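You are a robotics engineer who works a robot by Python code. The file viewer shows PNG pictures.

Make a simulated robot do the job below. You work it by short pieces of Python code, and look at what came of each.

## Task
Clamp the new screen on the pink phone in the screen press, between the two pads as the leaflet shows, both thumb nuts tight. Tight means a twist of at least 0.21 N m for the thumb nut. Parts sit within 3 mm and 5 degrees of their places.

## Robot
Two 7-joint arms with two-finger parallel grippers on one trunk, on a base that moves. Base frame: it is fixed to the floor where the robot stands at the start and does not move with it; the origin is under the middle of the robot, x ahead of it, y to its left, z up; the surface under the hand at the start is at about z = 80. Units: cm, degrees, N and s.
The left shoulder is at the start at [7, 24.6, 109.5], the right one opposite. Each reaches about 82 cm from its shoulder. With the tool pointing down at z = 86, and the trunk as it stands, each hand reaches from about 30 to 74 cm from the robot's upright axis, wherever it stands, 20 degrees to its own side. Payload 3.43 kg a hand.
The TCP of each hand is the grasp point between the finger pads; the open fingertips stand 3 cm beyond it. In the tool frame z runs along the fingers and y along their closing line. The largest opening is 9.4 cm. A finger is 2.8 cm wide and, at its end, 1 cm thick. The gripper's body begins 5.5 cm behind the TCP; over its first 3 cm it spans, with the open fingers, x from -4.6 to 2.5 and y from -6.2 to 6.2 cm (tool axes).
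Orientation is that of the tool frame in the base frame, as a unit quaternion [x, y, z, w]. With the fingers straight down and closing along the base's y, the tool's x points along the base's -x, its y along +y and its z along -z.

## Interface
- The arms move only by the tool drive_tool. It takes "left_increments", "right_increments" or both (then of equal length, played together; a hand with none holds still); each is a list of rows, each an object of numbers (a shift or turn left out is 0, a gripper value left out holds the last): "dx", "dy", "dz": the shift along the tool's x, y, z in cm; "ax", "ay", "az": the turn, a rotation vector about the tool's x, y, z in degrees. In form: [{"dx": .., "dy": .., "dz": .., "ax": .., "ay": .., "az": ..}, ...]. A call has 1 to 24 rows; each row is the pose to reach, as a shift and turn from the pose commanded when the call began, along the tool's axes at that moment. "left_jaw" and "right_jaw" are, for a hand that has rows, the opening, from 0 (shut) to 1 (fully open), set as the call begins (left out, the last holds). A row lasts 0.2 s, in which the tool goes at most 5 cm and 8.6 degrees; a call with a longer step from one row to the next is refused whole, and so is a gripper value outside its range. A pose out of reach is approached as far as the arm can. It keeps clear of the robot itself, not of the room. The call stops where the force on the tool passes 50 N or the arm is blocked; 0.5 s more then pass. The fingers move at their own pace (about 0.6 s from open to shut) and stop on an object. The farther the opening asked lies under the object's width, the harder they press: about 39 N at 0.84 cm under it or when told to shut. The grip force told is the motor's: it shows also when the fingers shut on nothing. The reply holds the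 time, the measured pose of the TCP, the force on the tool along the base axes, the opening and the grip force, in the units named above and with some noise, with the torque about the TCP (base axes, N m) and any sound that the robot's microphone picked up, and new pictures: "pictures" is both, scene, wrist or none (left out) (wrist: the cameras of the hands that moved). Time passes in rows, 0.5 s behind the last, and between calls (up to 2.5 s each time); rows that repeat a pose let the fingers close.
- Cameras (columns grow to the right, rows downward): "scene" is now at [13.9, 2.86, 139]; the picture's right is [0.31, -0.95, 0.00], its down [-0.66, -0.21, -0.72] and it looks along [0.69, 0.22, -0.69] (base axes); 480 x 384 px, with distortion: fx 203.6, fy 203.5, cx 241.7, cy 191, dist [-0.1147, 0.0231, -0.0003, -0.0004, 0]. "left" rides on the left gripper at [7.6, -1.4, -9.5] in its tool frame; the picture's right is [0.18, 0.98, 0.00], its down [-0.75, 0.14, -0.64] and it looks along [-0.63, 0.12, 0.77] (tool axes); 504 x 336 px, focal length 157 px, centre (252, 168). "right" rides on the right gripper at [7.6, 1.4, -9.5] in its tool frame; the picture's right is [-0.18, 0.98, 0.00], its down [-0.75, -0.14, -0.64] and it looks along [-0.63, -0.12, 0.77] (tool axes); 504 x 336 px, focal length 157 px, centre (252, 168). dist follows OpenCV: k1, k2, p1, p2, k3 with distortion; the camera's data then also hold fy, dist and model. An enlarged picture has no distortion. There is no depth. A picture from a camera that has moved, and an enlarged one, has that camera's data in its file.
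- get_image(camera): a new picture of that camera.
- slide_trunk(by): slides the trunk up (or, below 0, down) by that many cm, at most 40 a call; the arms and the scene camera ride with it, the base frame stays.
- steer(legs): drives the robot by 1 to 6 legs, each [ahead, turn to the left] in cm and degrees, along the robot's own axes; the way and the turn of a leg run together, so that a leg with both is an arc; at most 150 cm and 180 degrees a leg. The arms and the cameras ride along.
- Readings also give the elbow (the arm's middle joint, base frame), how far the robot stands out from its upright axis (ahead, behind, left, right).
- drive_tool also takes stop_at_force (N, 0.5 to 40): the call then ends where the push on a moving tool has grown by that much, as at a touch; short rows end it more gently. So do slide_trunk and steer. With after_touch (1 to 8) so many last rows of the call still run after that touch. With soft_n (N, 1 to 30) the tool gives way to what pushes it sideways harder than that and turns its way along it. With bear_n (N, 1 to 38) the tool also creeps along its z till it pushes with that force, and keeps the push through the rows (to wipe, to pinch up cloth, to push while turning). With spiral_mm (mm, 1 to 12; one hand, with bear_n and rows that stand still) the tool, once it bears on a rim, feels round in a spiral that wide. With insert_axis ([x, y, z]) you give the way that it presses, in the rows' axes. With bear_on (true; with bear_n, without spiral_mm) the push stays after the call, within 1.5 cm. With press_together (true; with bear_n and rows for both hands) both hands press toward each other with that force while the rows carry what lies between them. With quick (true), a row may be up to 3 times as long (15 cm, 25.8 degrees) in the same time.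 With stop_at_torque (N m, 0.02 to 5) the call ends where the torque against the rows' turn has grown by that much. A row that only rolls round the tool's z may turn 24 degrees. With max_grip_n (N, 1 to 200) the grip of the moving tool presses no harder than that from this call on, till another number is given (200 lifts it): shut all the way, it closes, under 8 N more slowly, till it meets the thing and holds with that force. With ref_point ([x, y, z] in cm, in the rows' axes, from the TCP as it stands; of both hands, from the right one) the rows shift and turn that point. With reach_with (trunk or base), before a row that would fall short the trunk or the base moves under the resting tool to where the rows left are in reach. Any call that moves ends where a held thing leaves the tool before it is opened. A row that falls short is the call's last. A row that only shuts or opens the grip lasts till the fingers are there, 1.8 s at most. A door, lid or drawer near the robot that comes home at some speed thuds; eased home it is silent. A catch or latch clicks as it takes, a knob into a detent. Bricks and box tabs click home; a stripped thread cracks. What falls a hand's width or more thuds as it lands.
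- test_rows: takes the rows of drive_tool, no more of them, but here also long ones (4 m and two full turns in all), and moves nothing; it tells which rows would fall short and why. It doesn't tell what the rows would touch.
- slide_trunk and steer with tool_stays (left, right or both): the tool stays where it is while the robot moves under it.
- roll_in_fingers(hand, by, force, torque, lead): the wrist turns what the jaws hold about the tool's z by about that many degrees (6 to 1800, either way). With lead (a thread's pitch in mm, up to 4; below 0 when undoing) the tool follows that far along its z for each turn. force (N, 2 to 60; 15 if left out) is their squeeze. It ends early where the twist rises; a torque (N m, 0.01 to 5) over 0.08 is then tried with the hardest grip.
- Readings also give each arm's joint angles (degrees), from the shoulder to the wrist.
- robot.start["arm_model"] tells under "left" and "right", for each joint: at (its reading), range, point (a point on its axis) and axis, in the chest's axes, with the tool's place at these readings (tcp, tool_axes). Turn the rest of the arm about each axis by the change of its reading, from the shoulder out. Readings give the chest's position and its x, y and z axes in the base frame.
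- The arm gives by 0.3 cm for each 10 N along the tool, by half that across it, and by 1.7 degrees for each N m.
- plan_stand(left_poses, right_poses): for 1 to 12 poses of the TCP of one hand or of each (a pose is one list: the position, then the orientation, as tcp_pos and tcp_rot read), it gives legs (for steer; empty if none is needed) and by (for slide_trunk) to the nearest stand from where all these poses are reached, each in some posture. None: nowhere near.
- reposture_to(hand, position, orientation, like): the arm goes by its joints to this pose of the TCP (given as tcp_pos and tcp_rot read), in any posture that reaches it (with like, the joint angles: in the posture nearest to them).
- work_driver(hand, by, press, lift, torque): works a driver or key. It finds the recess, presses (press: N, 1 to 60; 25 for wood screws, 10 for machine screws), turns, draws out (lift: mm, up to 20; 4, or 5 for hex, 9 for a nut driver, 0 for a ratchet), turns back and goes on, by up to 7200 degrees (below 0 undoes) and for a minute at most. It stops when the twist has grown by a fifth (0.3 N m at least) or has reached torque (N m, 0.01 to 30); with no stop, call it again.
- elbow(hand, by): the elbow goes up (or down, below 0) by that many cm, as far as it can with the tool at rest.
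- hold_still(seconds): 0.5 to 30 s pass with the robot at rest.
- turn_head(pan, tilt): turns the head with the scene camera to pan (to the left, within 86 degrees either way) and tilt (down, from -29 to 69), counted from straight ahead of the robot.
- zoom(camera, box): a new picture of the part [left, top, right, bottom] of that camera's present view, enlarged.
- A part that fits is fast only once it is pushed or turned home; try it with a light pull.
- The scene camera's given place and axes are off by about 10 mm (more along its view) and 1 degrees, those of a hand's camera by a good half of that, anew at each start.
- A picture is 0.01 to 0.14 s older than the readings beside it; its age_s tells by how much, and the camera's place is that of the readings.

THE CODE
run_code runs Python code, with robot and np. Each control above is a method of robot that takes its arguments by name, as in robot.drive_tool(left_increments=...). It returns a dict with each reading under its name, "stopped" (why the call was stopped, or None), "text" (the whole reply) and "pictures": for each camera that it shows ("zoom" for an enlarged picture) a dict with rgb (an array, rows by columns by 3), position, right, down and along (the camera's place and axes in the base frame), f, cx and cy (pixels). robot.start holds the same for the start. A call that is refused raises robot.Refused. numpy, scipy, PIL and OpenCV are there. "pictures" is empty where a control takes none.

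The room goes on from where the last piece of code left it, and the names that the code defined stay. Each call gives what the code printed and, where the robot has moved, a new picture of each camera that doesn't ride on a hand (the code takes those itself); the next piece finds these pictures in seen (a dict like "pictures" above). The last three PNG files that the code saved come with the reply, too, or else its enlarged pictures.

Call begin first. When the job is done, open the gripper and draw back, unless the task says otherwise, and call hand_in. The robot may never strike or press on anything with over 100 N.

Request:
begin()

```text
The code runs in /workdir/runs/start0.
clock: 0.0
left_tcp_pos: [42.25, 36.83, 108.3]
left_tcp_rot: [0.0, 1.0, -0.001, 0.0]
left_force: [0.1, 0.4, 0.0]
left_wrist_torque: [0.04, 0.03, 0.02]
left_gripper_width: 9.4
left_finger_force: 0.0
left_joint angles: [169.6, -11.5, -28.0, 108.9, 39.0, -80.4, -9.7]
left_elbow: [14.66, 20.29, 136.96]
right_tcp_pos: [48.94, -1.49, 116.79]
right_tcp_rot: [-0.001, 1.0, 0.0, 0.0]
right_force: [0.7, 0.5, 0.3]
right_wrist_torque: [0.02, 0.01, -0.03]
right_gripper_width: 9.39
right_finger_force: 0.0
right_joint angles: [139.9, 8.4, 63.2, 69.9, 102.4, 116.2, -167.4]
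right_elbow: [26.63, -26.13, 130.64]
trunk travel left (down, up): [-67.5, 16.5]
robot x, y, heading: [-0.21, 0.31, 0.1]
stands out: [54.4, 27.2, 43.0, 34.0]
chest position: [0.07, -0.01, 109.39]
chest axes: [[1.0, 0.0, -0.0001], [0.0, 1.0, -0.0001], [0.0001, 0.0001, 1.0]]
head pan, tilt: [17.8, 43.7]
at 0 s; pictures: scene
```

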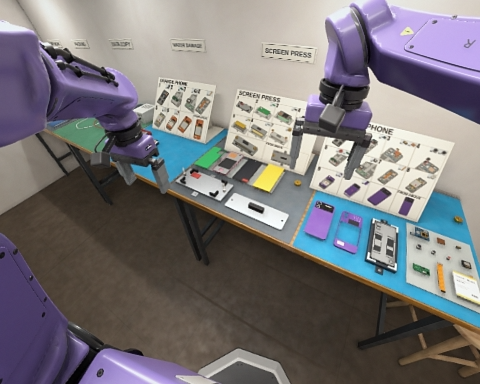

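```python
from PIL import Image
import cv2
def save(p,name):
    Image.fromarray(np.asarray(p['rgb'] if isinstance(p,dict) else p).astype(np.uint8)).save(name)
r=robot.zoom(camera='scene',box=[220,80,320,176]); save(r['pictures']['zoom'],'a.png')
print(r['text'])
r=robot.zoom(camera='scene',box=[170,135,310,240]); save(r['pictures']['zoom'],'b.png')
print({k:v for k,v in r['pictures']['zoom'].items() if k!='rgb'}, r['pictures']['zoom']['rgb'].shape)
print(robot.start.keys())
print(robot.start['arm_model'])
```

```text
3.76 times; it has an f, cx and cy of its own
{'position': array([ 13.9 ,   2.86, 139.  ]), 'right': array([ 0.3055, -0.9522,  0.    ]), 'down': array([-0.6574, -0.2109, -0.7234]), 'along': array([ 0.6888,  0.221 , -0.6904]), 'f': 682.6, 'cx': 245.8, 'cy': 204.0, 'age_s': 0.131} (384, 480, 3)
dict_keys(['stopped', 'text', 'clock', 'left_tcp_pos', 'left_tcp_rot', 'left_force', 'left_wrist_torque', 'left_gripper_width', 'left_finger_force', 'left_joint angles', 'left_elbow', 'right_tcp_pos', 'right_tcp_rot', 'right_force', 'right_wrist_torque', 'right_gripper_width', 'right_finger_force', 'right_joint angles', 'right_elbow', 'trunk travel left (down, up)', 'robot x, y, heading', 'stands out', 'chest position', 'chest axes', 'head pan, tilt', 'pictures', 'arm_model'])
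{'left': {'at': [169.6, -11.46, -27.97, 108.85, 39.02, -80.35, -9.7], 'range': [[-66.0, 170.0], [-23.0, 147.0], [-147.0, 147.0], [2.0, 144.0], [-164.0, 164.0], [-164.0, 164.0], [-172.0, 172.0]], 'point': [[6.99, 17.7, 0.01], [6.99, 24.62, 0.01], [8.52, 22.89, 8.38], [14.73, 20.23, 27.72], [24.43, 25.45, 26.34], [42.19, 36.81, 17.8], [42.19, 36.81, 12.3]], 'axis': [[0.0, -1.0, -0.0001], [-0.9836, 0.0, 0.1804], [-0.1768, 0.1988, -0.964], [-0.4297, 0.8655, 0.2573], [-0.7809, -0.4993, 0.3755], [0.1457, -0.8536, 0.5001], [-0.0003, -0.0002, 1.0]], 'slides': [False, False, False, False, False, False, False], 'tcp': [42.2, 36.81, -1.2], 'tool_axes': [[-1.0, -0.0001, -0.0003], [-0.0001, 1.0, 0.0002], [0.0003, 0.0002, -1.0]]}, 'right': {'at': [139.9, 8.4, 63.18, 69.89, 102.39, 116.17, -167.39], 'range': [[-66.0, 170.0], [-23.0, 147.0], [-147.0, 147.0], [2.0, 144.0], [-164.0, 164.0], [-164.0, 164.0], [-172.0, 172.0]], 'point': [[6.99, -17.72, 0.01], [6.99, -24.64, 0.01], [12.52, -25.91, 6.58], [26.7, -26.25, 21.35], [34.7, -19.22, 24.52], [48.85, -1.51, 26.37], [48.85, -1.51, 20.87]], 'axis': [[0.0, -1.0, -0.0001], [0.765, 0.0, -0.644], [0.6371, -0.1462, 0.7568], [-0.6403, 0.4463, 0.6252], [0.622, 0.7788, 0.0811], [-0.189, 0.8452, -0.4999], [0.0003, 0.0004, -1.0]], 'slides': [False, False, False, False, False, False, False], 'tcp': [48.85, -1.5, 7.37], 'tool_axes': [[-1.0, -0.0001, -0.0003], [-0.0001, 1.0, 0.0004], [0.0003, 0.0004, -1.0]]}}
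at 0 s; pictures: a.png, b.png
```

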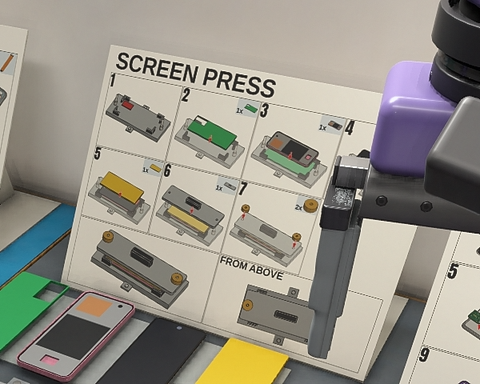

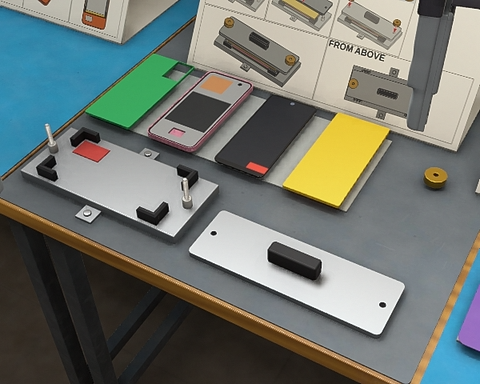

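```python
from scipy.spatial.transform import Rotation as Rot
import json
np.set_printoptions(precision=3,suppress=True,linewidth=160)
def ray(p,u,v):
    if p.get('dist') is not None and np.any(p.get('dist')):
        K=np.array([[p['f'],0,p['cx']],[0,p.get('fy',p['f']),p['cy']],[0,0,1.]])
        x,y=cv2.undistortPointsIter(np.array([[[u,v]]],float),K,np.array(p['dist'],float),None,None,(3,100,1e-9))[0,0]
    else:
        x=(u-p['cx'])/p['f']; y=(v-p['cy'])/p.get('fy',p['f'])
    d=np.array(p['along'])+x*np.array(p['right'])+y*np.array(p['down'])
    return np.array(p['position'],float),d/np.linalg.norm(d)
def onz(p,u,v,z):
    o,d=ray(p,u,v); return o+d*(z-o[2])/d[2]
def proj(p,X):
    d=np.array(X,float)-p['position']; z=d@p['along']; x=d@p['right']/z; y=d@p['down']/z
    if p.get('dist') is not None:
        k=p['dist']; r2=x*x+y*y; s=1+k[0]*r2+k[1]*r2*r2+k[4]*r2**3
        x,y=x*s+2*k[2]*x*y+k[3]*(r2+2*x*x), y*s+k[2]*(r2+2*y*y)+2*k[3]*x*y
    return np.array([p['f']*x+p['cx'],p.get('fy',p['f'])*y+p['cy']])
zb=r['pictures']['zoom']
for n,(u,v) in dict(edge1=(0,203),edge2=(350,375),post1=(52,152),post2=(186,203),handle=(295,262),hole1=(213,234),hole2=(382,305),green=(140,88),phone=(200,110),screen=(265,136),yellow=(337,160),nut=(435,178)).items():
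    print(n,onz(zb,u,v,80))
print({k:v for k,v in robot.start['pictures']['scene'].items() if k!='rgb'})
r=robot.get_image(camera='left'); save(r['pictures']['left'],'a.png');print({k:v for k,v in r['pictures']['left'].items() if k!='rgb'})
r=robot.get_image(camera='right'); save(r['pictures']['right'],'b.png')
print(r['text'])
```

```text
edge1 [63.521 51.149 80.   ]
edge2 [52.534  4.404 80.   ]
post1 [74.465 49.983 80.   ]
post2 [70.646 28.941 80.   ]
handle [65.296 13.41  80.   ]
hole1 [66.612 23.895 80.   ]
hole2 [62.175  2.845 80.   ]
green [92.207 44.909 80.   ]
phone [89.683 34.212 80.   ]
screen [86.692 23.396 80.   ]
yellow [84.651 12.701 80.   ]
nut [84.976 -0.246 80.   ]
{'position': array([ 13.9 ,   2.86, 139.  ]), 'right': array([ 0.305, -0.952,  0.   ]), 'down': array([-0.657, -0.211, -0.723]), 'along': array([ 0.689,  0.221, -0.69 ]), 'f': 203.6, 'cx': 241.7, 'cy': 191.0, 'fy': 203.5, 'dist': array([-0.115,  0.023, -0.   , -0.   ,  0.   ]), 'model': 'radial', 'age_s': 0.131}
{'position': array([ 34.61,  35.46, 117.75]), 'right': array([-0.184,  0.983, -0.   ]), 'down': array([0.753, 0.141, 0.643]), 'along': array([ 0.632,  0.118, -0.766]), 'f': 156.9, 'cx': 252.0, 'cy': 168.0, 'age_s': 0.118}
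taken
at 0 s; pictures: a.png, b.png
```

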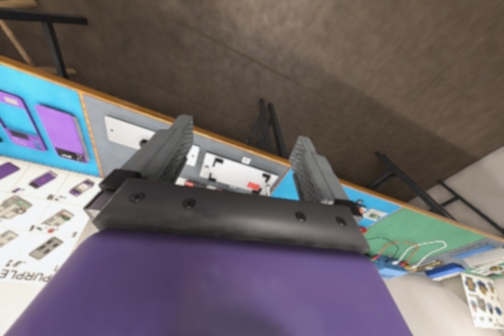

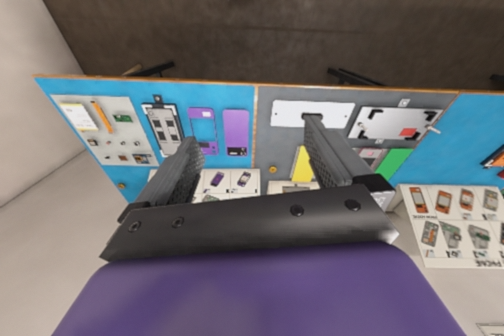

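```python
S={}
def upd(r):
    for k,v in r.items():
        if k not in('pictures','text'): S[k]=v
    return r
upd(robot.start)
CMD={}
def pose(h): return np.array(S[h+'_tcp_pos'],float),Rot.from_quat(S[h+'_tcp_rot'])
def Rdown(yaw=0,tilt=0):
    # yaw about base z; tilt>0: fingers point forward (away from robot)
    return Rot.from_euler('z',yaw,degrees=True)*Rot.from_euler('y',-tilt,degrees=True)*Rot.from_quat([0,1,0,0])
def rows_to(p0,R0,way,step=4.0,astep=7.5):
    rows=[];pa,Ra=p0,R0
    for p1,R1 in way:
        p1=np.array(p1,float)
        rv=(Ra.inv()*R1).as_rotvec()
        n=max(1,int(np.ceil(np.linalg.norm(p1-pa)/step)),int(np.ceil(np.degrees(np.linalg.norm(rv))/astep)))
        for i in range(1,n+1):
            p=pa+(p1-pa)*i/n; R=Ra*Rot.from_rotvec(rv*i/n)
            d=R0.inv().apply(p-p0); a=(R0.inv()*R).as_rotvec(degrees=True)
            rows.append(dict(dx=float(d[0]),dy=float(d[1]),dz=float(d[2]),ax=float(a[0]),ay=float(a[1]),az=float(a[2])))
        pa,Ra=p1,R1
    return rows
def brief(h):
    p,R=pose(h)
    e=(R*Rot.from_quat([0,1,0,0]).inv()).as_euler('ZYX',degrees=True)
    print(h,'p',p,'ypr',e,'F',S[h+'_force'],'T',S[h+'_wrist_torque'],'w',S[h+'_gripper_width'],'g',S[h+'_finger_force'],'stop',S.get('stopped'))
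def go(h,p=None,R=None,jaw=None,step=4.0,astep=7.5,hold=0,quiet=False,**kw):
    p0,R0=pose(h)
    p=p0 if p is None else np.array(p,float); R=R0 if R is None else R
    rows=rows_to(p0,R0,[(p,R)],step,astep)
    if len(rows)+hold>24:
        f=(24-hold-1)/len(rows)
        r=go(h,p0+(p-p0)*f,R0*Rot.from_rotvec((R0.inv()*R).as_rotvec()*f),jaw,step,astep,0,True,**kw)
        if r['stopped']: 
            brief(h); return r
        return go(h,p,R,None,step,astep,hold,quiet,**kw)
    rows+= [rows[-1]]*hold
    a={h+'_increments':rows}
    if jaw is not None: a[h+'_jaw']=jaw
    r=upd(robot.drive_tool(**a,**kw))
    if not quiet: brief(h)
    return r
r=go('right',[45,-22,116.8])
print(r['text'])
r=robot.zoom(camera='scene',box=[225,85,315,175]); save(r['pictures']['zoom'],'a.png')
```

```text
right p [ 45.86 -16.16 116.85] ypr [-0.574 -0.457  0.346] F [-0.5, 0.4, 0.5] T [0.02, 0.0, -0.02] w 9.39 g 0.1 stop None
clock: 1.8
left_tcp_pos: [42.23, 36.84, 108.29]
left_tcp_rot: [0.0, 1.0, -0.001, 0.0]
left_force: [-0.2, -0.3, -0.1]
left_wrist_torque: [0.01, 0.0, -0.01]
left_gripper_width: 9.4
left_finger_force: 0.1
left_joint angles: [169.5, -11.4, -28.0, 108.9, 39.0, -80.2, -9.8]
left_elbow: [14.82, 20.05, 137.09]
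right_tcp_pos: [45.86, -16.16, 116.85]
right_tcp_rot: [0.005, 1.0, 0.003, 0.004]
right_force: [-0.5, 0.4, 0.5]
right_wrist_torque: [0.02, 0.0, -0.02]
right_gripper_width: 9.39
right_finger_force: 0.1
right_joint angles: [142.9, 36.7, 65.6, 92.3, 88.5, 122.4, -172.2]
right_elbow: [22.88, -39.73, 128.54]
right hand out of reach, approached as far as the arm can: row 5 (row 5: joint 7 at its end (1 is at the shoulder); short by 2.4 cm and 0.0 degrees)
right joints allow a turn about the tool's z of: [340.0, 0.0]
trunk travel left (down, up): [-67.5, 16.5]
robot x, y, heading: [-0.21, 0.31, 0.1]
stands out: [51.3, 27.2, 43.0, 47.5]
chest position: [0.09, -0.01, 109.63]
chest axes: [[1.0, 0.0, 0.0001], [0.0, 1.0, 0.0], [-0.0001, 0.0, 1.0]]
head pan, tilt: [17.8, 43.7]
at 2 s; pictures: scene, a.png
```

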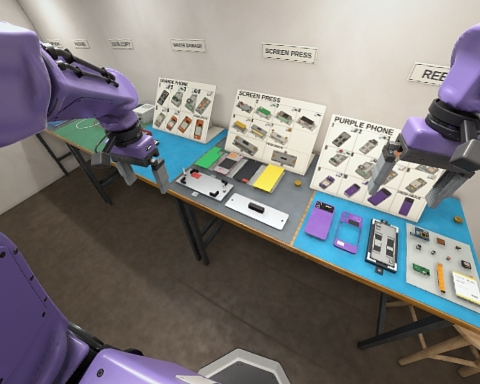

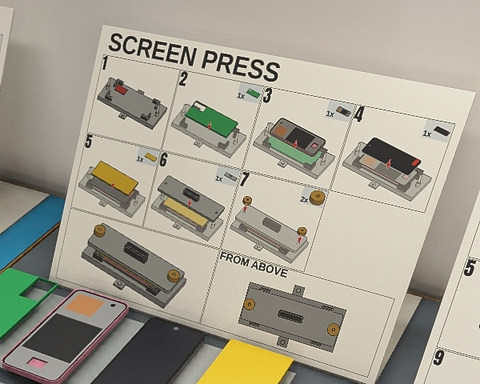

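```python
r=robot.zoom(camera='scene',box=[230,95,285,140]); save(r['pictures']['zoom'],'a.png')
r=robot.zoom(camera='scene',box=[275,100,330,145]); save(r['pictures']['zoom'],'b.png')
r=robot.zoom(camera='scene',box=[120,125,240,221]); save(r['pictures']['zoom'],'c.png')
```

```text
at 2 s; pictures: a.png, b.png, c.png
```

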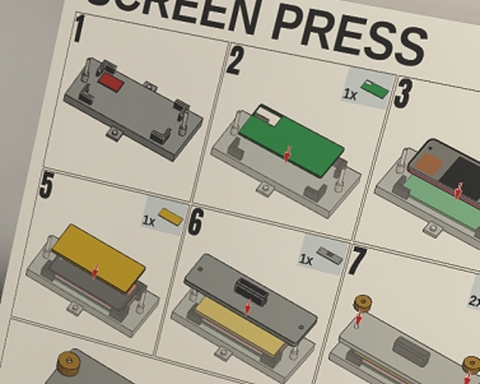

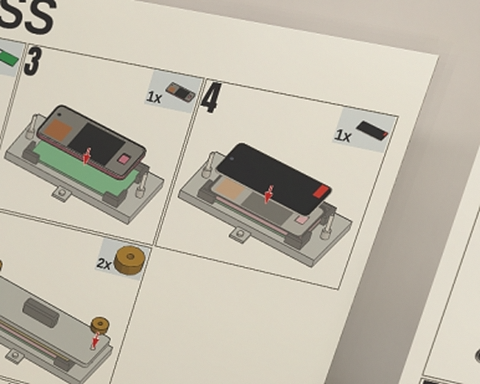

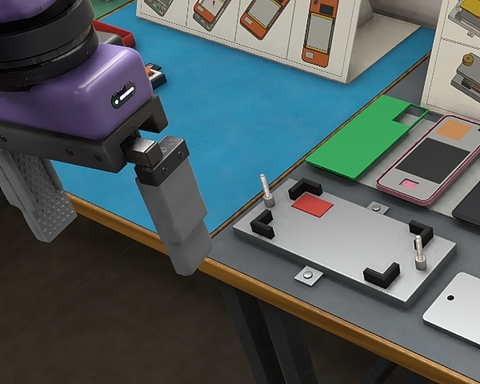

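```python
r=robot.zoom(camera='scene',box=[425,195,480,240]); save(r['pictures']['zoom'],'a.png'); z1=r['pictures']['zoom']
r=robot.zoom(camera='scene',box=[270,160,325,205]); save(r['pictures']['zoom'],'b.png'); z2=r['pictures']['zoom']
r=robot.zoom(camera='scene',box=[190,140,290,200]); save(r['pictures']['zoom'],'c.png'); z3=r['pictures']['zoom']
print(onz(seen['scene'],458,219,80))
```

```text
[ 84.069 -67.907  80.   ]
at 2 s; pictures: a.png, b.png, c.png
```

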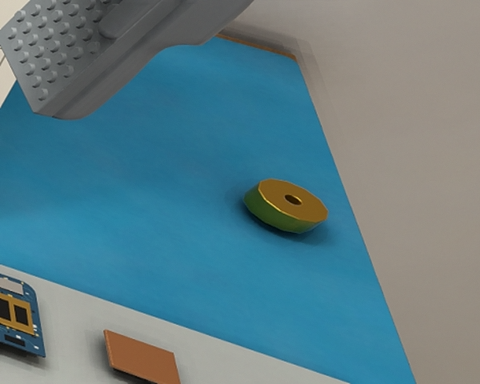

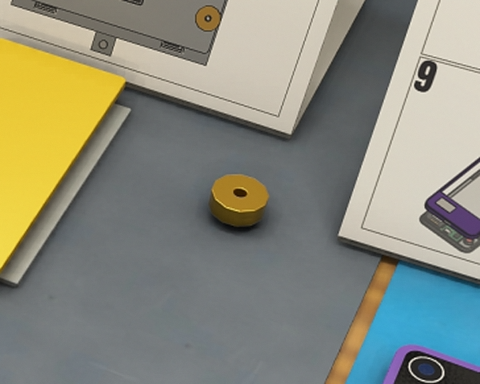

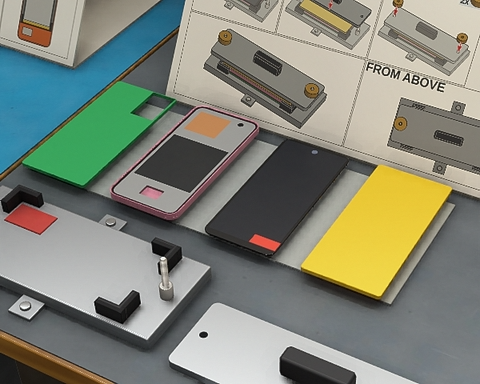

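```python
r=upd(robot.turn_head(pan=-40,tilt=50)); save(r['pictures']['scene'],'a.png'); sA=r['pictures']['scene']
r=upd(robot.turn_head(pan=0,tilt=69)); save(r['pictures']['scene'],'b.png'); sB=r['pictures']['scene']
r=upd(robot.turn_head(pan=50,tilt=50)); save(r['pictures']['scene'],'c.png'); sC=r['pictures']['scene']
```

```text
at 7 s; pictures: scene, a.png, b.png, c.png
```

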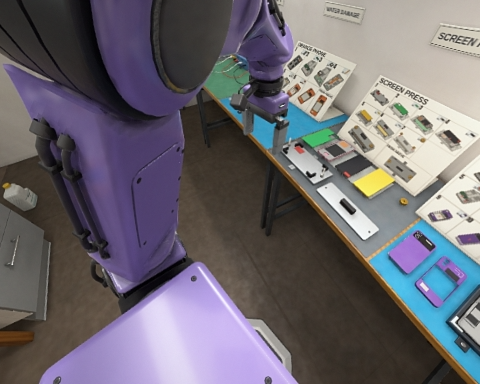

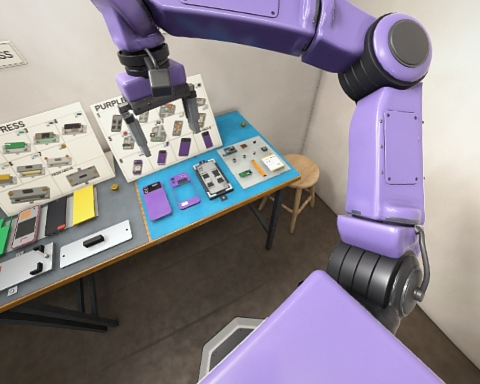

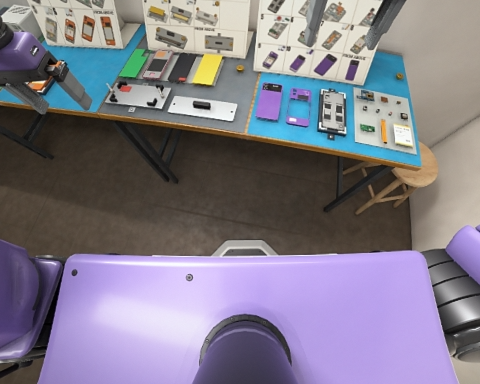

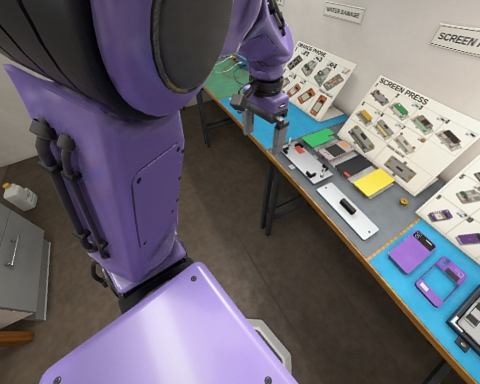

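```python
AM=robot.start['arm_model']
def fk_chest(h,q,pts=False):
    m=AM[h]; R=Rot.identity(); t=np.zeros(3); P=[];A=[]
    for i in range(7):
        p=np.array(m['point'][i]); a=np.array(m['axis'][i]); a=a/np.linalg.norm(a)
        P.append(R.apply(p)+t); A.append(R.apply(a))
        Ri=Rot.from_rotvec(a*np.radians(q[i]-m['at'][i]))
        t=t+R.apply(p-Ri.apply(p)); R=R*Ri
    tcp=R.apply(m['tcp'])+t; Rt=R*Rot.from_matrix(np.array(m['tool_axes']).T)
    return (tcp,Rt,np.array(P),np.array(A)) if pts else (tcp,Rt)
def chest(): return np.array(S['chest position']),Rot.from_matrix(np.array(S['chest axes']).T)
def fk(h,q,ch=None):
    c,Rc=ch or chest(); p,R=fk_chest(h,q); return c+Rc.apply(p),Rc*R
def ik(h,p,R,q0,ch=None,it=60,center=0.0):
    c,Rc=ch or chest(); pc=Rc.inv().apply(np.array(p)-c); Rr=Rc.inv()*R
    rg=np.array(AM[h]['range']); q=np.array(q0,float); mid=rg.mean(1); half=(rg[:,1]-rg[:,0])/2
    for k in range(it):
        t,Rt,P,A=fk_chest(h,q,True)
        e=np.r_[pc-t,20*(Rr*Rt.inv()).as_rotvec()]
        J=np.vstack([np.cross(A,t-P).T,20*A.T])
        Jp=J.T@np.linalg.inv(J@J.T+0.5*np.eye(6))
        dq=Jp@e
        if center and k<it-10: dq+=(np.eye(7)-Jp@J)@(-center*((q-mid)/half)**5)
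        m=np.abs(dq).max()
        if m>0.4: dq*=0.4/m
        q=np.clip(q+np.degrees(dq),rg[:,0],rg[:,1])
        if not center and np.linalg.norm(e)<0.01: break
    t,Rt,P,A=fk_chest(h,q,True)
    err=np.linalg.norm(np.r_[pc-t,20*(Rr*Rt.inv()).as_rotvec()])
    return q,err,c+Rc.apply(P[3])
print(fk('right',S['right_joint angles'])[0],S['right_tcp_pos'])
TH=-13.2
def nt(p): 
    c,s=np.cos(np.radians(TH)),np.sin(np.radians(TH)); return np.array([p[0]*c+p[1]*s,-p[0]*s+p[1]*c,p[2]])
def xy(n,t,z):
    c,s=np.cos(np.radians(TH)),np.sin(np.radians(TH)); return np.array([n*c-t*s,n*s+t*c,z])
for nme,(u,v,z) in dict(foot1=(176,182,0),foot2=(326,211,0),foot3=(50,157,0),corner=(421,168,80),edge=(120,118,80),nut2=(400,77,80.5),base=(245,240,25),stool=(356,213,0),stool2=(395,207,0),wall=(415,250,0),far=(402,53,80)).items():
    print(nme,nt(onz(sB,u,v,z)))
print('wall A',nt(onz(sA,400,300,0)),nt(onz(sA,470,370,0)),nt(onz(sA,330,208,0)))
print(nt(onz(sA,243,125,80.5)))
```

```text
[ 45.985 -16.177 116.946] [45.89, -16.16, 116.84]
foot1 [57.88  63.158  0.   ]
foot2 [ 60.758 -46.615   0.   ]
foot3 [ 55.003 180.852   0.   ]
corner [ 53.687 -49.645  80.   ]
edge [49.444 56.943 80.   ]
nut2 [ 97.584 -46.378  80.5  ]
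base [25.491  4.147 25.   ]
stool [ 64.109 -68.56    0.   ]
stool2 [ 75.402 -99.01    0.   ]
wall [  46.407 -113.68     0.   ]
far [116.686 -50.149  80.   ]
wall A [ -14.435 -105.453    0.   ] [ -57.236 -109.452    0.   ] [  65.24  -113.087    0.   ]
[ 94.789 -45.191  80.5  ]
at 7 s; pictures: none, as the robot has not moved
```

```python
def margin(h,q):
    rg=np.array(AM[h]['range']); return np.minimum(q-rg[:,0],rg[:,1]-q)
rng=np.random.default_rng(0)
def sols(h,p,R,ch=None,N=16):
    rg=np.array(AM[h]['range']); out=[]
    for i in range(N):
        q0=rg[:,0]+(rg[:,1]-rg[:,0])*rng.uniform(0.15,0.85,7)
        q,e,el=ik(h,p,R,q0,ch,it=70,center=0.3)
        if e<0.1 and not any(np.abs(q-o[0]).max()<8 for o in out): out.append((q,margin(h,q).min(),el))
    return sorted(out,key=lambda o:-o[1])
def stand(n,t,z=109.5,dh=0): return xy(n,t,z),Rot.from_euler('z',TH+dh,degrees=True)
import time
t0=time.time()
for nm,p,R,ch in [('nut',xy(96,-46,84),Rdown(TH),stand(28,-22)),('rack',xy(79.5,48,85),Rdown(TH),stand(22,62)),('press',xy(61,55,86),Rdown(TH+90),stand(22,62))]:
    print(nm)
    for q,m,el in sols('right',p,R,ch): print(q.round(0),round(m),nt(el).round(0))
print(time.time()-t0)
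print(robot.plan_stand(right_poses=[list(xy(96,-46,84))+list(Rdown(TH).as_quat())])['text'])
```

```text
nut
[ 93.  15.  59.  34. -35. -91.  42.] 32 [ 64. -52. 110.]
[100.   8.  27.  34.  -6. -83.  32.] 31 [ 64. -49. 112.]
[102.   3.  12.  35.  10. -81.  27.] 26 [ 64. -48. 113.]
[101.  -8. -23.  35.  50. -82.  17.] 15 [ 64. -44. 112.]
[  81.  -19. -100.   34. -112.  105.  132.] 4 [ 63. -40. 105.]
[ 95.  14.  54.  34.  96.  89. 168.] 4 [ 64. -52. 110.]
rack
[ 97.  29.  70.  79. -54. -90.  75.] 52 [ 56.  26. 112.]
[108.  24.  54.  79. -45. -79.  68.] 47 [ 56.  28. 116.]
[113.  20.  45.  79. -38. -72.  62.] 43 [ 56.  30. 119.]
[118.  14.  36.  79. -29. -66.  56.] 37 [ 55.  32. 121.]
[123.   5.  24.  79. -14. -60.  45.] 28 [ 55.  36. 123.]
[ 105.   25.   58.   79.   86.   81. -157.] 15 [ 56.  27. 115.]
press
[110.  31.  63. 119. -59. -81.  15.] 25 [ 54.  24. 117.]
[122.  25.  52. 119. -55. -67.   8.] 25 [ 53.  27. 122.]
[130.  18.  45. 119. -49. -58.   1.] 25 [ 52.  30. 126.]
[ 81.  37.  91. 119.  47. 109. 137.] 25 [ 54.  22. 106.]
[ 97.  36.  76. 119.  62.  94. 145.] 25 [ 54.  23. 112.]
2.441457509994507
legs: [[0.0, -36.9], [37.5, 0.0], [0.0, 36.9]]
by: 0.0
at 7 s; pictures: scene
```

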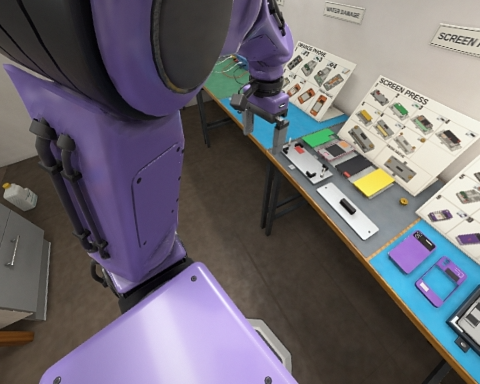

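```python
r=upd(robot.turn_head(pan=-15,tilt=45))
p=np.array([44,-22,106.]);R=Rdown(0)
q,e,el=ik('right',p,R,[125,20,45,100,-45,-65,60],center=0.1); print(q,e,el)
r=upd(robot.reposture_to(hand='right',position=list(map(float,p)),orientation=list(map(float,R.as_quat())),like=list(map(float,q))))
print(r['text'])
```

```text
[ 141.418   52.412   56.711  111.808  -24.742 -108.359   84.877] 2.7697881864027776e-14 [ 20.605 -46.072 123.963]
clock: 13.3
left_tcp_pos: [42.27, 36.83, 108.28]
left_tcp_rot: [0.0, 1.0, -0.001, 0.0]
left_force: [-0.3, -0.7, -0.2]
left_wrist_torque: [-0.01, 0.05, 0.0]
left_gripper_width: 9.4
left_finger_force: 0.1
left_joint angles: [169.5, -11.4, -28.0, 108.9, 39.0, -80.2, -9.8]
left_elbow: [14.93, 20.09, 137.32]
right_tcp_pos: [43.99, -22.01, 106.08]
right_tcp_rot: [-0.002, 1.0, 0.001, -0.002]
right_force: [0.3, 0.0, -0.1]
right_wrist_torque: [-0.02, 0.01, -0.02]
right_gripper_width: 9.39
right_finger_force: 0.1
right_joint angles: [142.9, 51.6, 54.9, 111.4, -24.2, -107.3, 83.4]
right_elbow: [20.25, -45.55, 124.38]
trunk travel left (down, up): [-67.5, 16.5]
robot x, y, heading: [-0.21, 0.31, 0.1]
stands out: [49.5, 27.2, 43.0, 53.6]
chest position: [0.12, -0.01, 109.62]
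chest axes: [[1.0, 0.0, -0.0002], [0.0, 1.0, 0.0], [0.0002, 0.0, 1.0]]
head pan, tilt: [-15.0, 45.0]
at 13 s; pictures: scene
```

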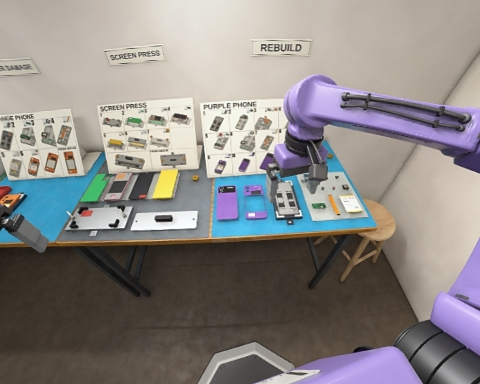

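```python
def drive_to(n,t,hd=None):
    hd=TH if hd is None else hd
    c,Rc=chest(); h0=Rc.as_euler('ZYX',degrees=True)[0]
    g=xy(n,t,0)[:2]-c[:2]; a=np.degrees(np.arctan2(g[1],g[0])); d=np.linalg.norm(g)
    w=lambda x:(x+180)%360-180
    if abs(w(a-h0))>100: a=w(a+180); d=-d
    legs=[[0.,float(w(a-h0))],[float(d),0.],[0.,float(w(hd-a))]]
    print(legs); r=upd(robot.steer(legs=legs)); c,Rc=chest(); print(nt(c),Rc.as_euler('ZYX',degrees=True),r['stopped']); return r
r=drive_to(25,-22); print(r['text'])
```

```text
[[0.0, -54.706350724651855], [33.22402999373534, 0.0], [0.0, 41.50635072465187]]
[ 25.041 -21.849 109.61 ] [-13.357   0.007   0.034] None
clock: 20.0
left_tcp_pos: [68.93, -0.99, 108.3]
left_tcp_rot: [0.117, 0.993, 0.0, 0.0]
left_force: [-0.1, -0.1, -0.4]
left_wrist_torque: [0.04, 0.03, -0.01]
left_gripper_width: 9.4
left_finger_force: 0.0
left_joint angles: [169.6, -11.4, -27.9, 108.9, 38.9, -80.2, -9.7]
left_elbow: [38.54, -10.62, 137.15]
right_tcp_pos: [57.1, -58.49, 106.03]
right_tcp_rot: [0.115, 0.993, 0.0, 0.0]
right_force: [0.7, -0.5, 0.1]
right_wrist_torque: [0.01, 0.01, -0.02]
right_gripper_width: 9.39
right_finger_force: 0.1
right_joint angles: [143.1, 51.4, 54.7, 111.5, -24.3, -107.0, 83.3]
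right_elbow: [28.37, -76.3, 124.55]
trunk travel left (down, up): [-67.6, 16.4]
robot x, y, heading: [19.21, -26.86, -13.6]
stands out: [49.5, 27.2, 43.0, 53.6]
chest position: [19.39, -26.99, 109.61]
chest axes: [[0.9729, -0.231, -0.0001], [0.231, 0.9729, 0.0006], [0.0, -0.0006, 1.0]]
head pan, tilt: [-15.0, 45.0]
at 20 s; pictures: scene
```

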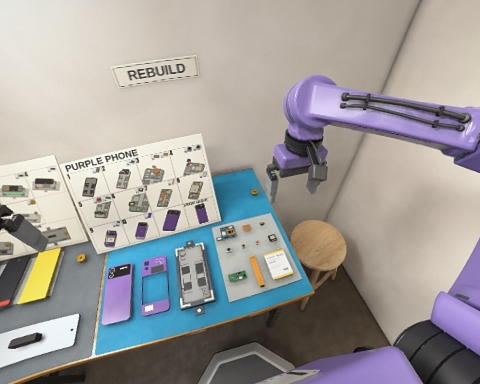

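```python
sD=seen['scene']
print(nt(onz(sD,254.5,191,81)))
r=robot.zoom(camera='scene',box=[224,167,284,215]); save(r['pictures']['zoom'],'a.png'); z4=r['pictures']['zoom']
r=go('right',xy(90,-46,100),Rdown(TH),pictures='wrist'); save(r['pictures']['right'],'b.png'); print(r['text'])
w1=r['pictures']['right']
```

```text
[ 93.368 -44.331  81.   ]
right p [ 77.13 -65.09  99.96] ypr [-13.212   0.241   0.087] F [-0.4, 0.0, 0.6] T [0.0, 0.01, 0.01] w 9.39 g 0.0 stop None
clock: 21.7
left_tcp_pos: [68.96, -0.97, 108.28]
left_tcp_rot: [0.117, 0.993, 0.0, 0.0]
left_force: [0.1, -0.1, 0.5]
left_wrist_torque: [0.0, 0.02, -0.02]
left_gripper_width: 9.4
left_finger_force: 0.0
left_joint angles: [169.6, -11.4, -27.9, 108.9, 38.9, -80.2, -9.7]
left_elbow: [38.54, -10.62, 137.15]
right_tcp_pos: [77.13, -65.09, 99.96]
right_tcp_rot: [0.115, 0.993, 0.001, -0.002]
right_force: [-0.4, 0.0, 0.6]
right_wrist_torque: [0.0, 0.01, 0.01]
right_gripper_width: 9.39
right_finger_force: 0.0
right_joint angles: [113.3, 22.8, 57.9, 51.0, -25.7, -105.8, 54.6]
right_elbow: [43.6, -67.39, 119.32]
right joints allow a turn about the tool's z of: [140.0, -250.0]
trunk travel left (down, up): [-67.6, 16.4]
robot x, y, heading: [19.2, -26.86, -13.6]
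stands out: [71.2, 27.2, 43.0, 41.2]
chest position: [19.32, -26.91, 109.54]
chest axes: [[0.9728, -0.2318, 0.0], [0.2318, 0.9728, 0.0001], [0.0, -0.0001, 1.0]]
head pan, tilt: [-15.0, 45.0]
at 22 s; pictures: scene, a.png, b.png
```

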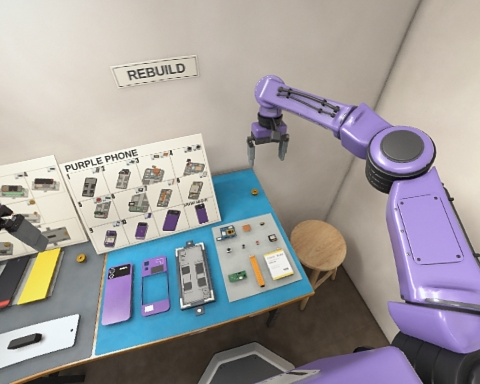

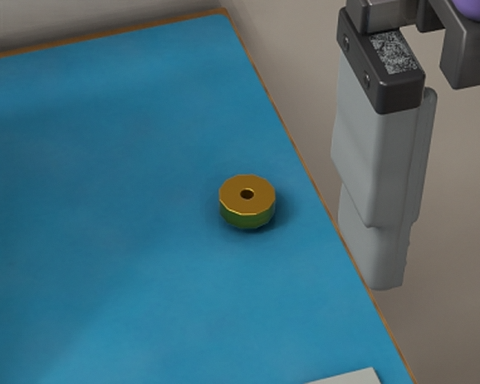

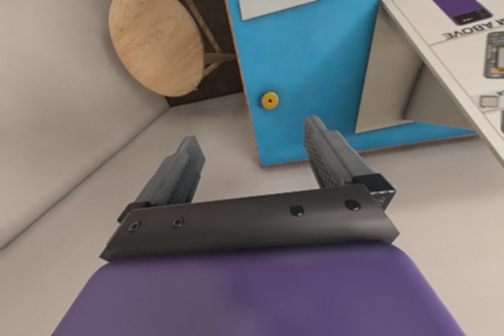

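```python
def campose(cam):
    return robot.get_image(camera=cam)['pictures'][cam]
def look(cam,X,w=84,full=None):
    p=full or campose(cam); u,v=proj(p,X); H,W=p['rgb'].shape[:2]; h=w*H/W
    l=min(max(u-w/2,0),W-w); t=min(max(v-h/2,0),H-h)
    z=robot.zoom(camera=cam,box=[float(l),float(t),float(l+w),float(t+h)])['pictures']['zoom']
    z=dict(z); z['cam']=cam
    if cam!='scene': z['tcp']=pose(cam)
    return z
def sheet(ims,name,cols=3,scale=1):
    ims=[np.asarray(i['rgb'] if isinstance(i,dict) else i) for i in ims]
    H=max(i.shape[0] for i in ims);W=max(i.shape[1] for i in ims); rows=(len(ims)+cols-1)//cols
    out=np.zeros((rows*H,cols*W,3),np.uint8)
    for k,i in enumerate(ims): out[k//cols*H:k//cols*H+i.shape[0],k%cols*W:k%cols*W+i.shape[1]]=i
    if scale!=1: out=cv2.resize(out,None,fx=scale,fy=scale,interpolation=cv2.INTER_CUBIC)
    save(out,name)
N2=onz(w1,270,100.5,81); print(nt(N2))
V=[look('right',N2)]
for (n,t,z,yaw) in [(93,-45,92,0),(92,-47,92,45),(92,-45,92,-35),(93,-45,89,0)]:
    go('right',xy(n,t,z),Rdown(TH+yaw),hold=2); V.append(look('right',N2))
sheet(V,'a.png')
print({k:v for k,v in V[0].items() if k!='rgb'})
```

```text
[ 91.221 -42.648  81.   ]
right p [ 80.36 -65.18  91.92] ypr [-13.098  -0.127  -0.101] F [-0.3, 0.2, -0.1] T [0.03, -0.02, 0.0] w 9.39 g 0.0 stop None
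right p [ 78.91 -66.92  92.01] ypr [31.938 -0.362  0.016] F [-0.1, -0.6, -0.4] T [0.03, -0.02, -0.01] w 9.39 g 0.0 stop None
right p [ 79.22 -64.87  92.08] ypr [-48.413  -0.188  -0.418] F [-0.5, 0.3, 0.0] T [-0.03, 0.0, 0.01] w 9.39 g 0.0 stop None
right p [ 80.03 -64.99  89.04] ypr [-13.212   0.101  -0.127] F [-0.3, 0.1, 0.3] T [0.01, -0.01, -0.02] w 9.39 g 0.1 stop None
{'position': array([ 70.09, -61.83, 109.58]), 'right': array([0.405, 0.914, 0.001]), 'down': array([ 0.703, -0.312,  0.639]), 'along': array([ 0.584, -0.258, -0.769]), 'f': 941.7, 'cx': 144.0, 'cy': 573.0, 'age_s': 0.136, 'cam': 'right', 'tcp': (array([ 77.13, -65.09,  99.96]), Rotation.from_matrix(array([[-0.974,  0.229, -0.004],
                            [ 0.229,  0.974,  0.002],
                            [ 0.004,  0.002, -1.   ]])))}
at 29 s; pictures: scene, a.png
```

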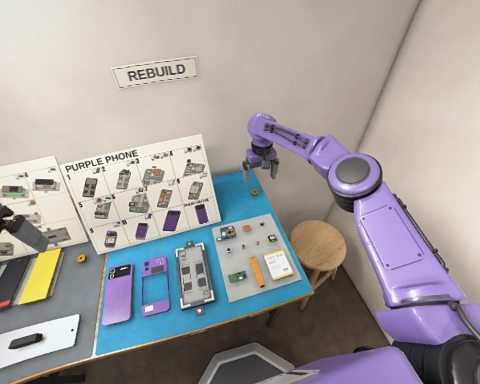

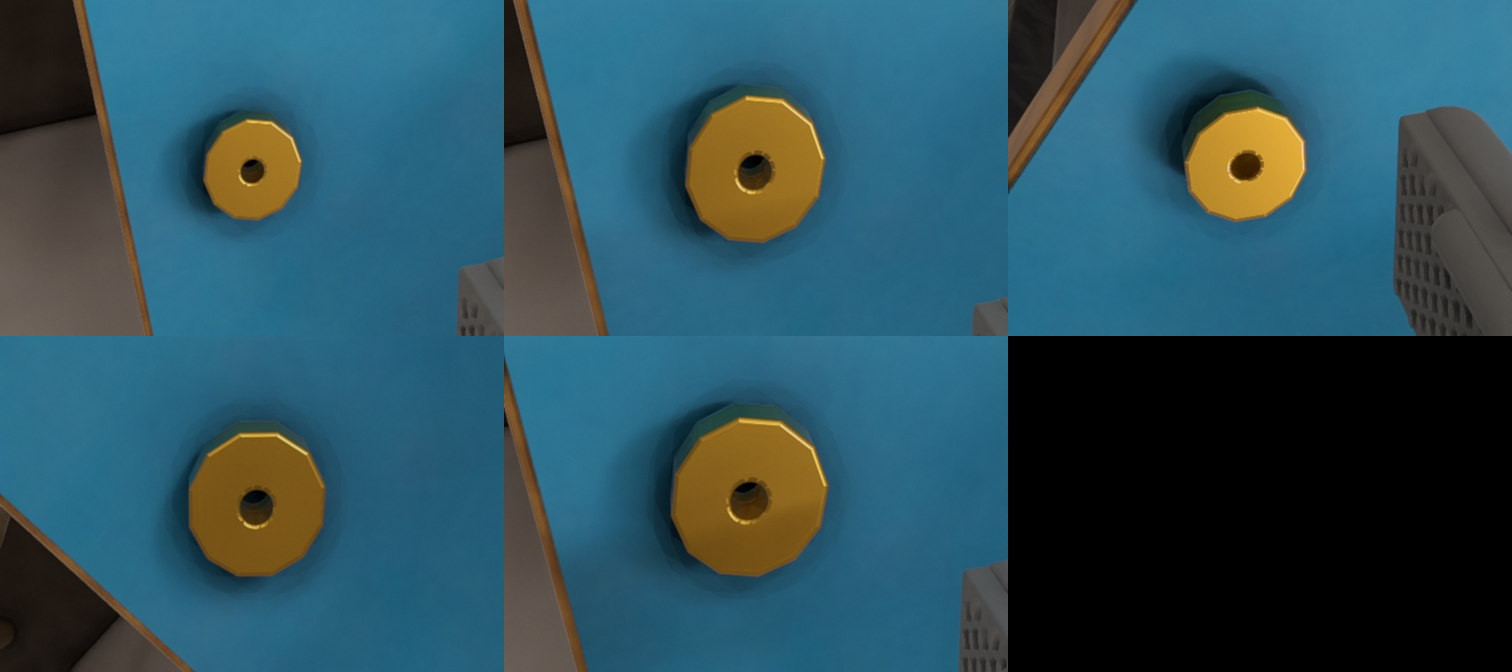

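```python
from scipy.optimize import least_squares
CAL={'right':np.zeros(6),'left':np.zeros(6),'scene':np.zeros(6)}
def corr(p,x=None,cam=None):
    x=CAL[cam or p['cam']] if x is None else x
    M=np.array([p['right'],p['down'],p['along']]).T
    M2=M@Rot.from_rotvec(np.radians(x[3:6])).as_matrix()
    q=dict(p); q['position']=np.array(p['position'])+M@x[:3]; q['right'],q['down'],q['along']=M2.T
    return q
def tri(obs):
    A=np.zeros((3,3));b=np.zeros(3)
    for p,(u,v) in obs:
        o,d=ray(p,u,v); M=np.eye(3)-np.outer(d,d); A+=M;b+=M@o
    X=np.linalg.solve(A,b); return X,np.array([proj(p,X)-uv for p,uv in obs])
uv=[(252.5,171),(250.5,173),(237.5,166),(256.5,172),(244.5,165)]
obsN=list(zip(V,uv))
X,res=tri(obsN); print(X,nt(X),res)
def f(x):
    return np.r_[np.concatenate([proj(corr(p,x[:6]),x[6:9])-np.array(u) for p,u in obsN])/1.5,x[:3]/0.4,x[3:6]/0.5]
s=least_squares(f,np.r_[np.zeros(6),X]); print(s.x,nt(s.x[6:]),s.fun, np.sqrt(np.diag(np.linalg.inv(s.jac.T@s.jac))))
save(campose('right'),'a.png')
```

```text
[ 79.315 -62.455  80.371] [ 91.481 -42.693  80.371] [[-2.911 -0.277]
 [-1.742  0.014]
 [ 2.278 -2.362]
 [ 1.393 -2.191]
 [ 4.006  6.041]]
[  0.223   0.06   -0.133   0.346  -0.246  -0.864  79.255 -62.398  80.039] [ 91.41  -42.651  80.039] [-0.5    1.045 -1.285 -0.121  0.966 -1.575 -0.294 -1.881  1.016  2.393  0.558  0.151 -0.333  0.691 -0.492 -1.727] [0.102 0.304 0.326 0.223 0.284 0.43  0.05  0.076 0.583]
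at 29 s; pictures: a.png
```

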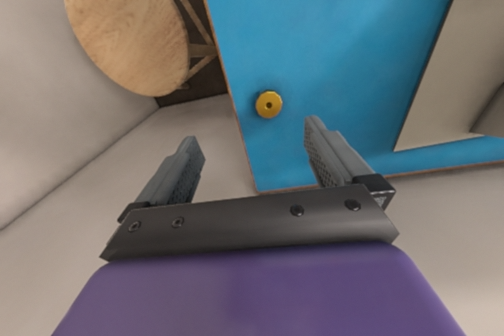

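```python
CAL['right']=s.x[:6].copy(); N2=s.x[6:].copy()
vs=np.array([(739,418),(779,424),(811,449),(827,486),(822,526),(795,559),(755,576),(714,570),(682,546),(671,507),(678,466),(704,434)])-[504,336]
P=np.array([onz(corr(V[4]),u,v,N2[2]) for u,v in vs]); c=P.mean(0); d=P-c
ang=np.degrees(np.angle(np.exp(12j*np.arctan2(d[:,1],d[:,0])).mean()))/12
print(c,np.linalg.norm(d,axis=1),ang)
# flats' normals at ang+15+30k ; closing axis at yaw+90
yaw=(ang+15-TH+15)%30-15+TH; print(yaw)
go('right',[N2[0],N2[1],86],Rdown(yaw),jaw=0.55,hold=3)
a=look('right',N2,w=170)
r=go('right',[N2[0],N2[1],81.0],Rdown(yaw),step=0.25,stop_at_force=3); print(r['text'])
b=look('right',N2,w=170); sheet([a,b],'a.png',2)
```

```text
[ 79.137 -62.399  80.039] [1.469 1.429 1.443 1.516 1.576 1.56  1.551 1.53  1.558 1.495 1.491 1.471] -14.47323553959027
0.5267644604097299
right p [ 79.39 -62.42  85.86] ypr [ 0.573 -0.002  0.458] F [-0.3, 0.5, 0.3] T [-0.01, 0.03, -0.01] w 5.12 g 0.0 stop None
right p [ 79.28 -62.36  83.05] ypr [ 0.458 -0.115 -0.   ] F [0.1, 0.7, -0.4] T [0.0, -0.04, -0.01] w 5.12 g 0.0 stop stopped in row 15 (right hand): the force on the tool changed by as much as was asked; the commanded pose now lies on the row's line, as far along as the tool got
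clock: 33.9
left_tcp_pos: [68.96, -0.96, 108.26]
left_tcp_rot: [0.117, 0.993, 0.0, 0.0]
left_force: [-0.3, 0.9, -0.8]
left_wrist_torque: [-0.01, 0.0, -0.01]
left_gripper_width: 9.4
left_finger_force: 0.0
left_joint angles: [169.8, -11.4, -28.0, 108.6, 39.0, -80.9, -9.4]
left_elbow: [38.47, -10.48, 137.0]
right_tcp_pos: [79.28, -62.36, 83.05]
right_tcp_rot: [-0.004, 1.0, 0.0, 0.001]
right_force: [0.1, 0.7, -0.4]
right_wrist_torque: [0.0, -0.04, -0.01]
right_gripper_width: 5.12
right_finger_force: 0.0
right_joint angles: [96.0, 15.7, 56.0, 43.6, -36.4, -86.4, 33.0]
right_elbow: [46.8, -64.38, 110.48]
right joints allow a turn about the tool's z of: [150.0, -210.0]
trunk travel left (down, up): [-67.2, 16.8]
robot x, y, heading: [19.21, -26.86, -13.6]
stands out: [72.6, 27.2, 43.1, 37.8]
chest position: [19.31, -26.94, 109.21]
chest axes: [[0.9728, -0.2318, 0.0], [0.2318, 0.9728, 0.0], [0.0, 0.0, 1.0]]
head pan, tilt: [-15.0, 45.0]
stopped in row 15 (right hand): the force on the tool changed by as much as was asked; the commanded pose now lies on the row's line, as far along as the tool got
at 34 s; pictures: scene, a.png
```

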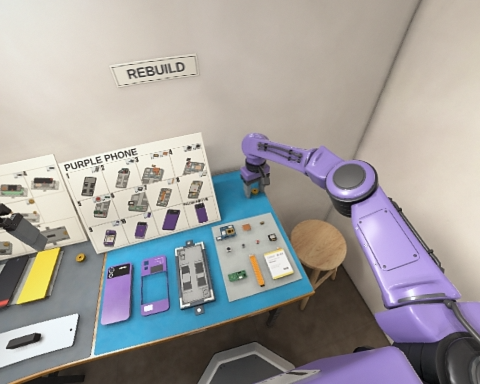

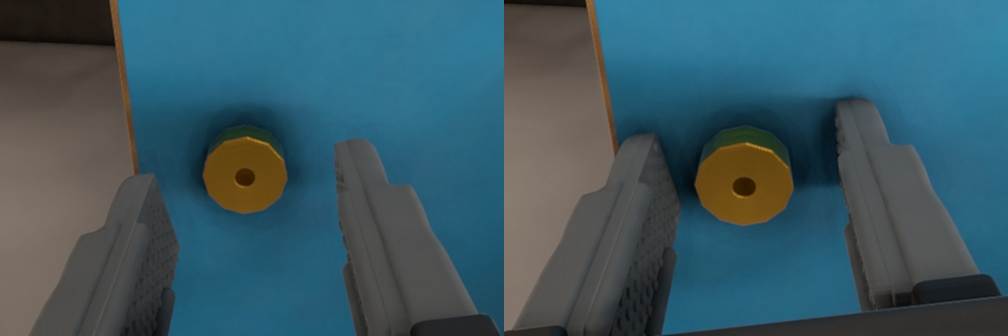

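```python
obsN2=obsN+[(a,(245,177)),(b,(240,186.5))]
def f(x):
    return np.r_[np.concatenate([(proj(corr(p,x[:6]),x[6:9])-np.array(u))*941.7/p['f'] for p,u in obsN2])/2,x[:3]/0.5,x[3:6]/0.6,(x[8]-81.15)/0.2]
s=least_squares(f,np.r_[np.zeros(6),X]); print(s.x,nt(s.x[6:]),s.fun, np.sqrt(np.diag(np.linalg.inv(s.jac.T@s.jac))))
CAL['right']=s.x[:6].copy(); N2=s.x[6:].copy()
P=np.array([onz(corr(V[4]),u,v,N2[2]) for u,v in vs]); c=P.mean(0); d=P-c; print(c,np.linalg.norm(d,axis=1))
p,R=pose('right'); print(R.inv().apply(N2-p))
z=look('right',N2,w=110); zc=corr(z); im=z['rgb'].copy()
for sx in(-1.4,0,1.4):
  for sy in(-1,1):
    for zz in (3,0):
      u,v=proj(zc,p+R.apply([sx,sy*S['right_gripper_width']/2,zz])); cv2.circle(im,(int(u),int(v)),2,(255,0,0),-1)
sheet([im],'a.png',1,2)
```

```text
[  0.191   0.199   0.555   0.053  -0.287  -0.533  79.354 -62.621  81.243] [ 91.556 -42.846  81.243] [-0.65  -0.291 -1.781 -1.553  1.542  0.107  0.858 -1.143  0.483  3.403 -1.414  1.465  0.857 -1.923  0.382  0.398  1.109  0.088 -0.479 -0.889  0.466] [0.106 0.145 0.211 0.264 0.334 0.376 0.049 0.051 0.187]
[ 79.197 -62.593  81.243] [1.345 1.307 1.319 1.386 1.442 1.428 1.42  1.4   1.424 1.366 1.364 1.347]
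[-0.068 -0.261  1.807]
at 34 s; pictures: a.png
```

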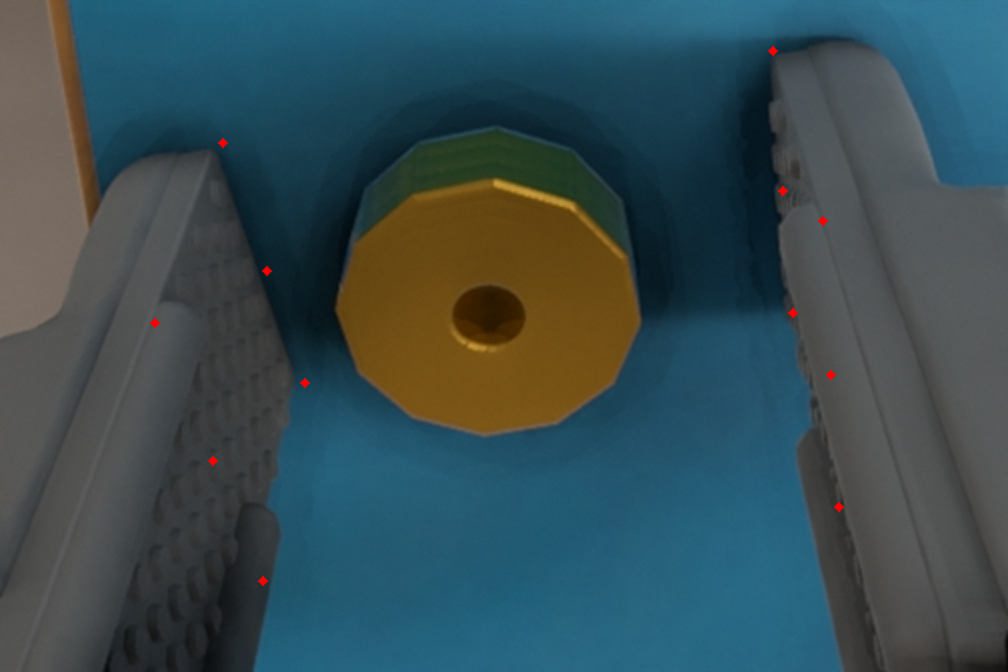

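```python
go('right',[79.3,-62.58,83.2],Rdown(yaw),hold=2)
go('right',jaw=0.0,hold=6,max_grip_n=20)
a=look('right',N2,w=110)
go('right',[78.5,-62.4,90],step=2,hold=1)
p,R=pose('right'); b=look('right',p+R.apply([0,0,2]),w=110); sheet([a,b],'a.png',2)
```

```text
right p [ 79.52 -62.5   83.03] ypr [ 0.458 -0.114 -0.115] F [0.5, -1.2, -0.3] T [0.02, 0.01, -0.01] w 5.12 g 0.1 stop None
right p [ 79.41 -62.43  83.2 ] ypr [ 0.458 -0.114 -0.115] F [-0.6, -0.5, 0.7] T [0.03, 0.0, -0.01] w 2.54 g 18.7 stop None
right p [ 78.52 -62.44  90.01] ypr [ 0.573  0.001 -0.115] F [-0.8, 0.7, -0.8] T [-0.02, -0.03, 0.01] w 2.54 g 18.5 stop None
at 39 s; pictures: scene, a.png
```

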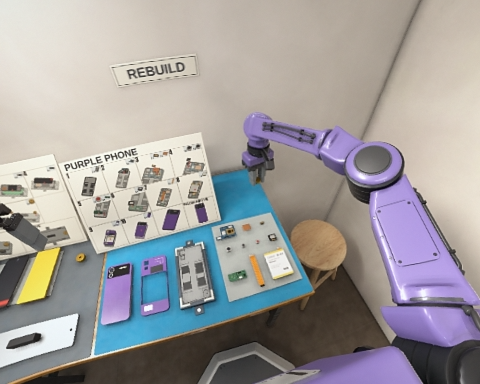

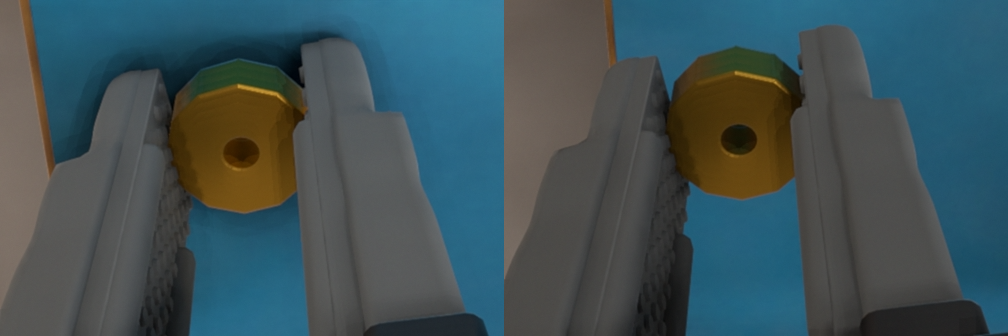

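```python
go('right',xy(86,-44,100),Rdown(TH))
go('right',xy(70,-42,104),Rdown(TH))
r=upd(robot.steer(legs=[[-12,0],[0,88]])); print(r['stopped'],nt(chest()[0]))
r=upd(robot.turn_head(pan=-5,tilt=45))
```

```text
right p [ 73.75 -62.51  99.96] ypr [-12.857   0.139   0.215] F [-0.3, 0.7, -0.8] T [0.02, -0.01, 0.01] w 2.54 g 18.6 stop None
right p [ 58.72 -56.88 103.88] ypr [-13.553  -0.141  -0.214] F [0.1, 0.4, -0.9] T [-0.01, 0.0, -0.01] w 2.54 g 18.2 stop None
None [ 13.229 -21.764 109.29 ]
at 48 s; pictures: scene
```

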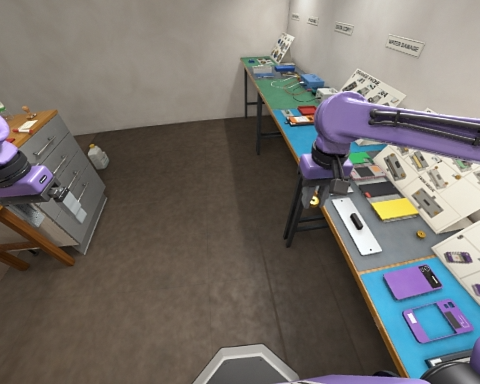

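```python
sE=seen['scene']
print(nt(onz(sE,106,200,0)),nt(onz(sE,84,255,0)),nt(onz(sE,70,265,0)),nt(onz(sE,288,246,0)))
r=drive_to(14,56)
r=upd(robot.steer(legs=[[8,0]])); print(r['stopped'],nt(chest()[0]))
r=upd(robot.turn_head(pan=-8,tilt=50))
```

```text
[-101.06   133.356    0.   ] [-99.34   74.548   0.   ] [-107.577   66.666    0.   ] [59.081 66.561  0.   ]
[[0.0, 1.2335857013621307], [77.76295815256972, 0.0], [0.0, -89.41617032399877]]
[ 14.336  56.373 109.31 ] [-14.117   0.01   -0.016] None
None [ 22.481  56.198 109.38 ]
at 59 s; pictures: scene
```

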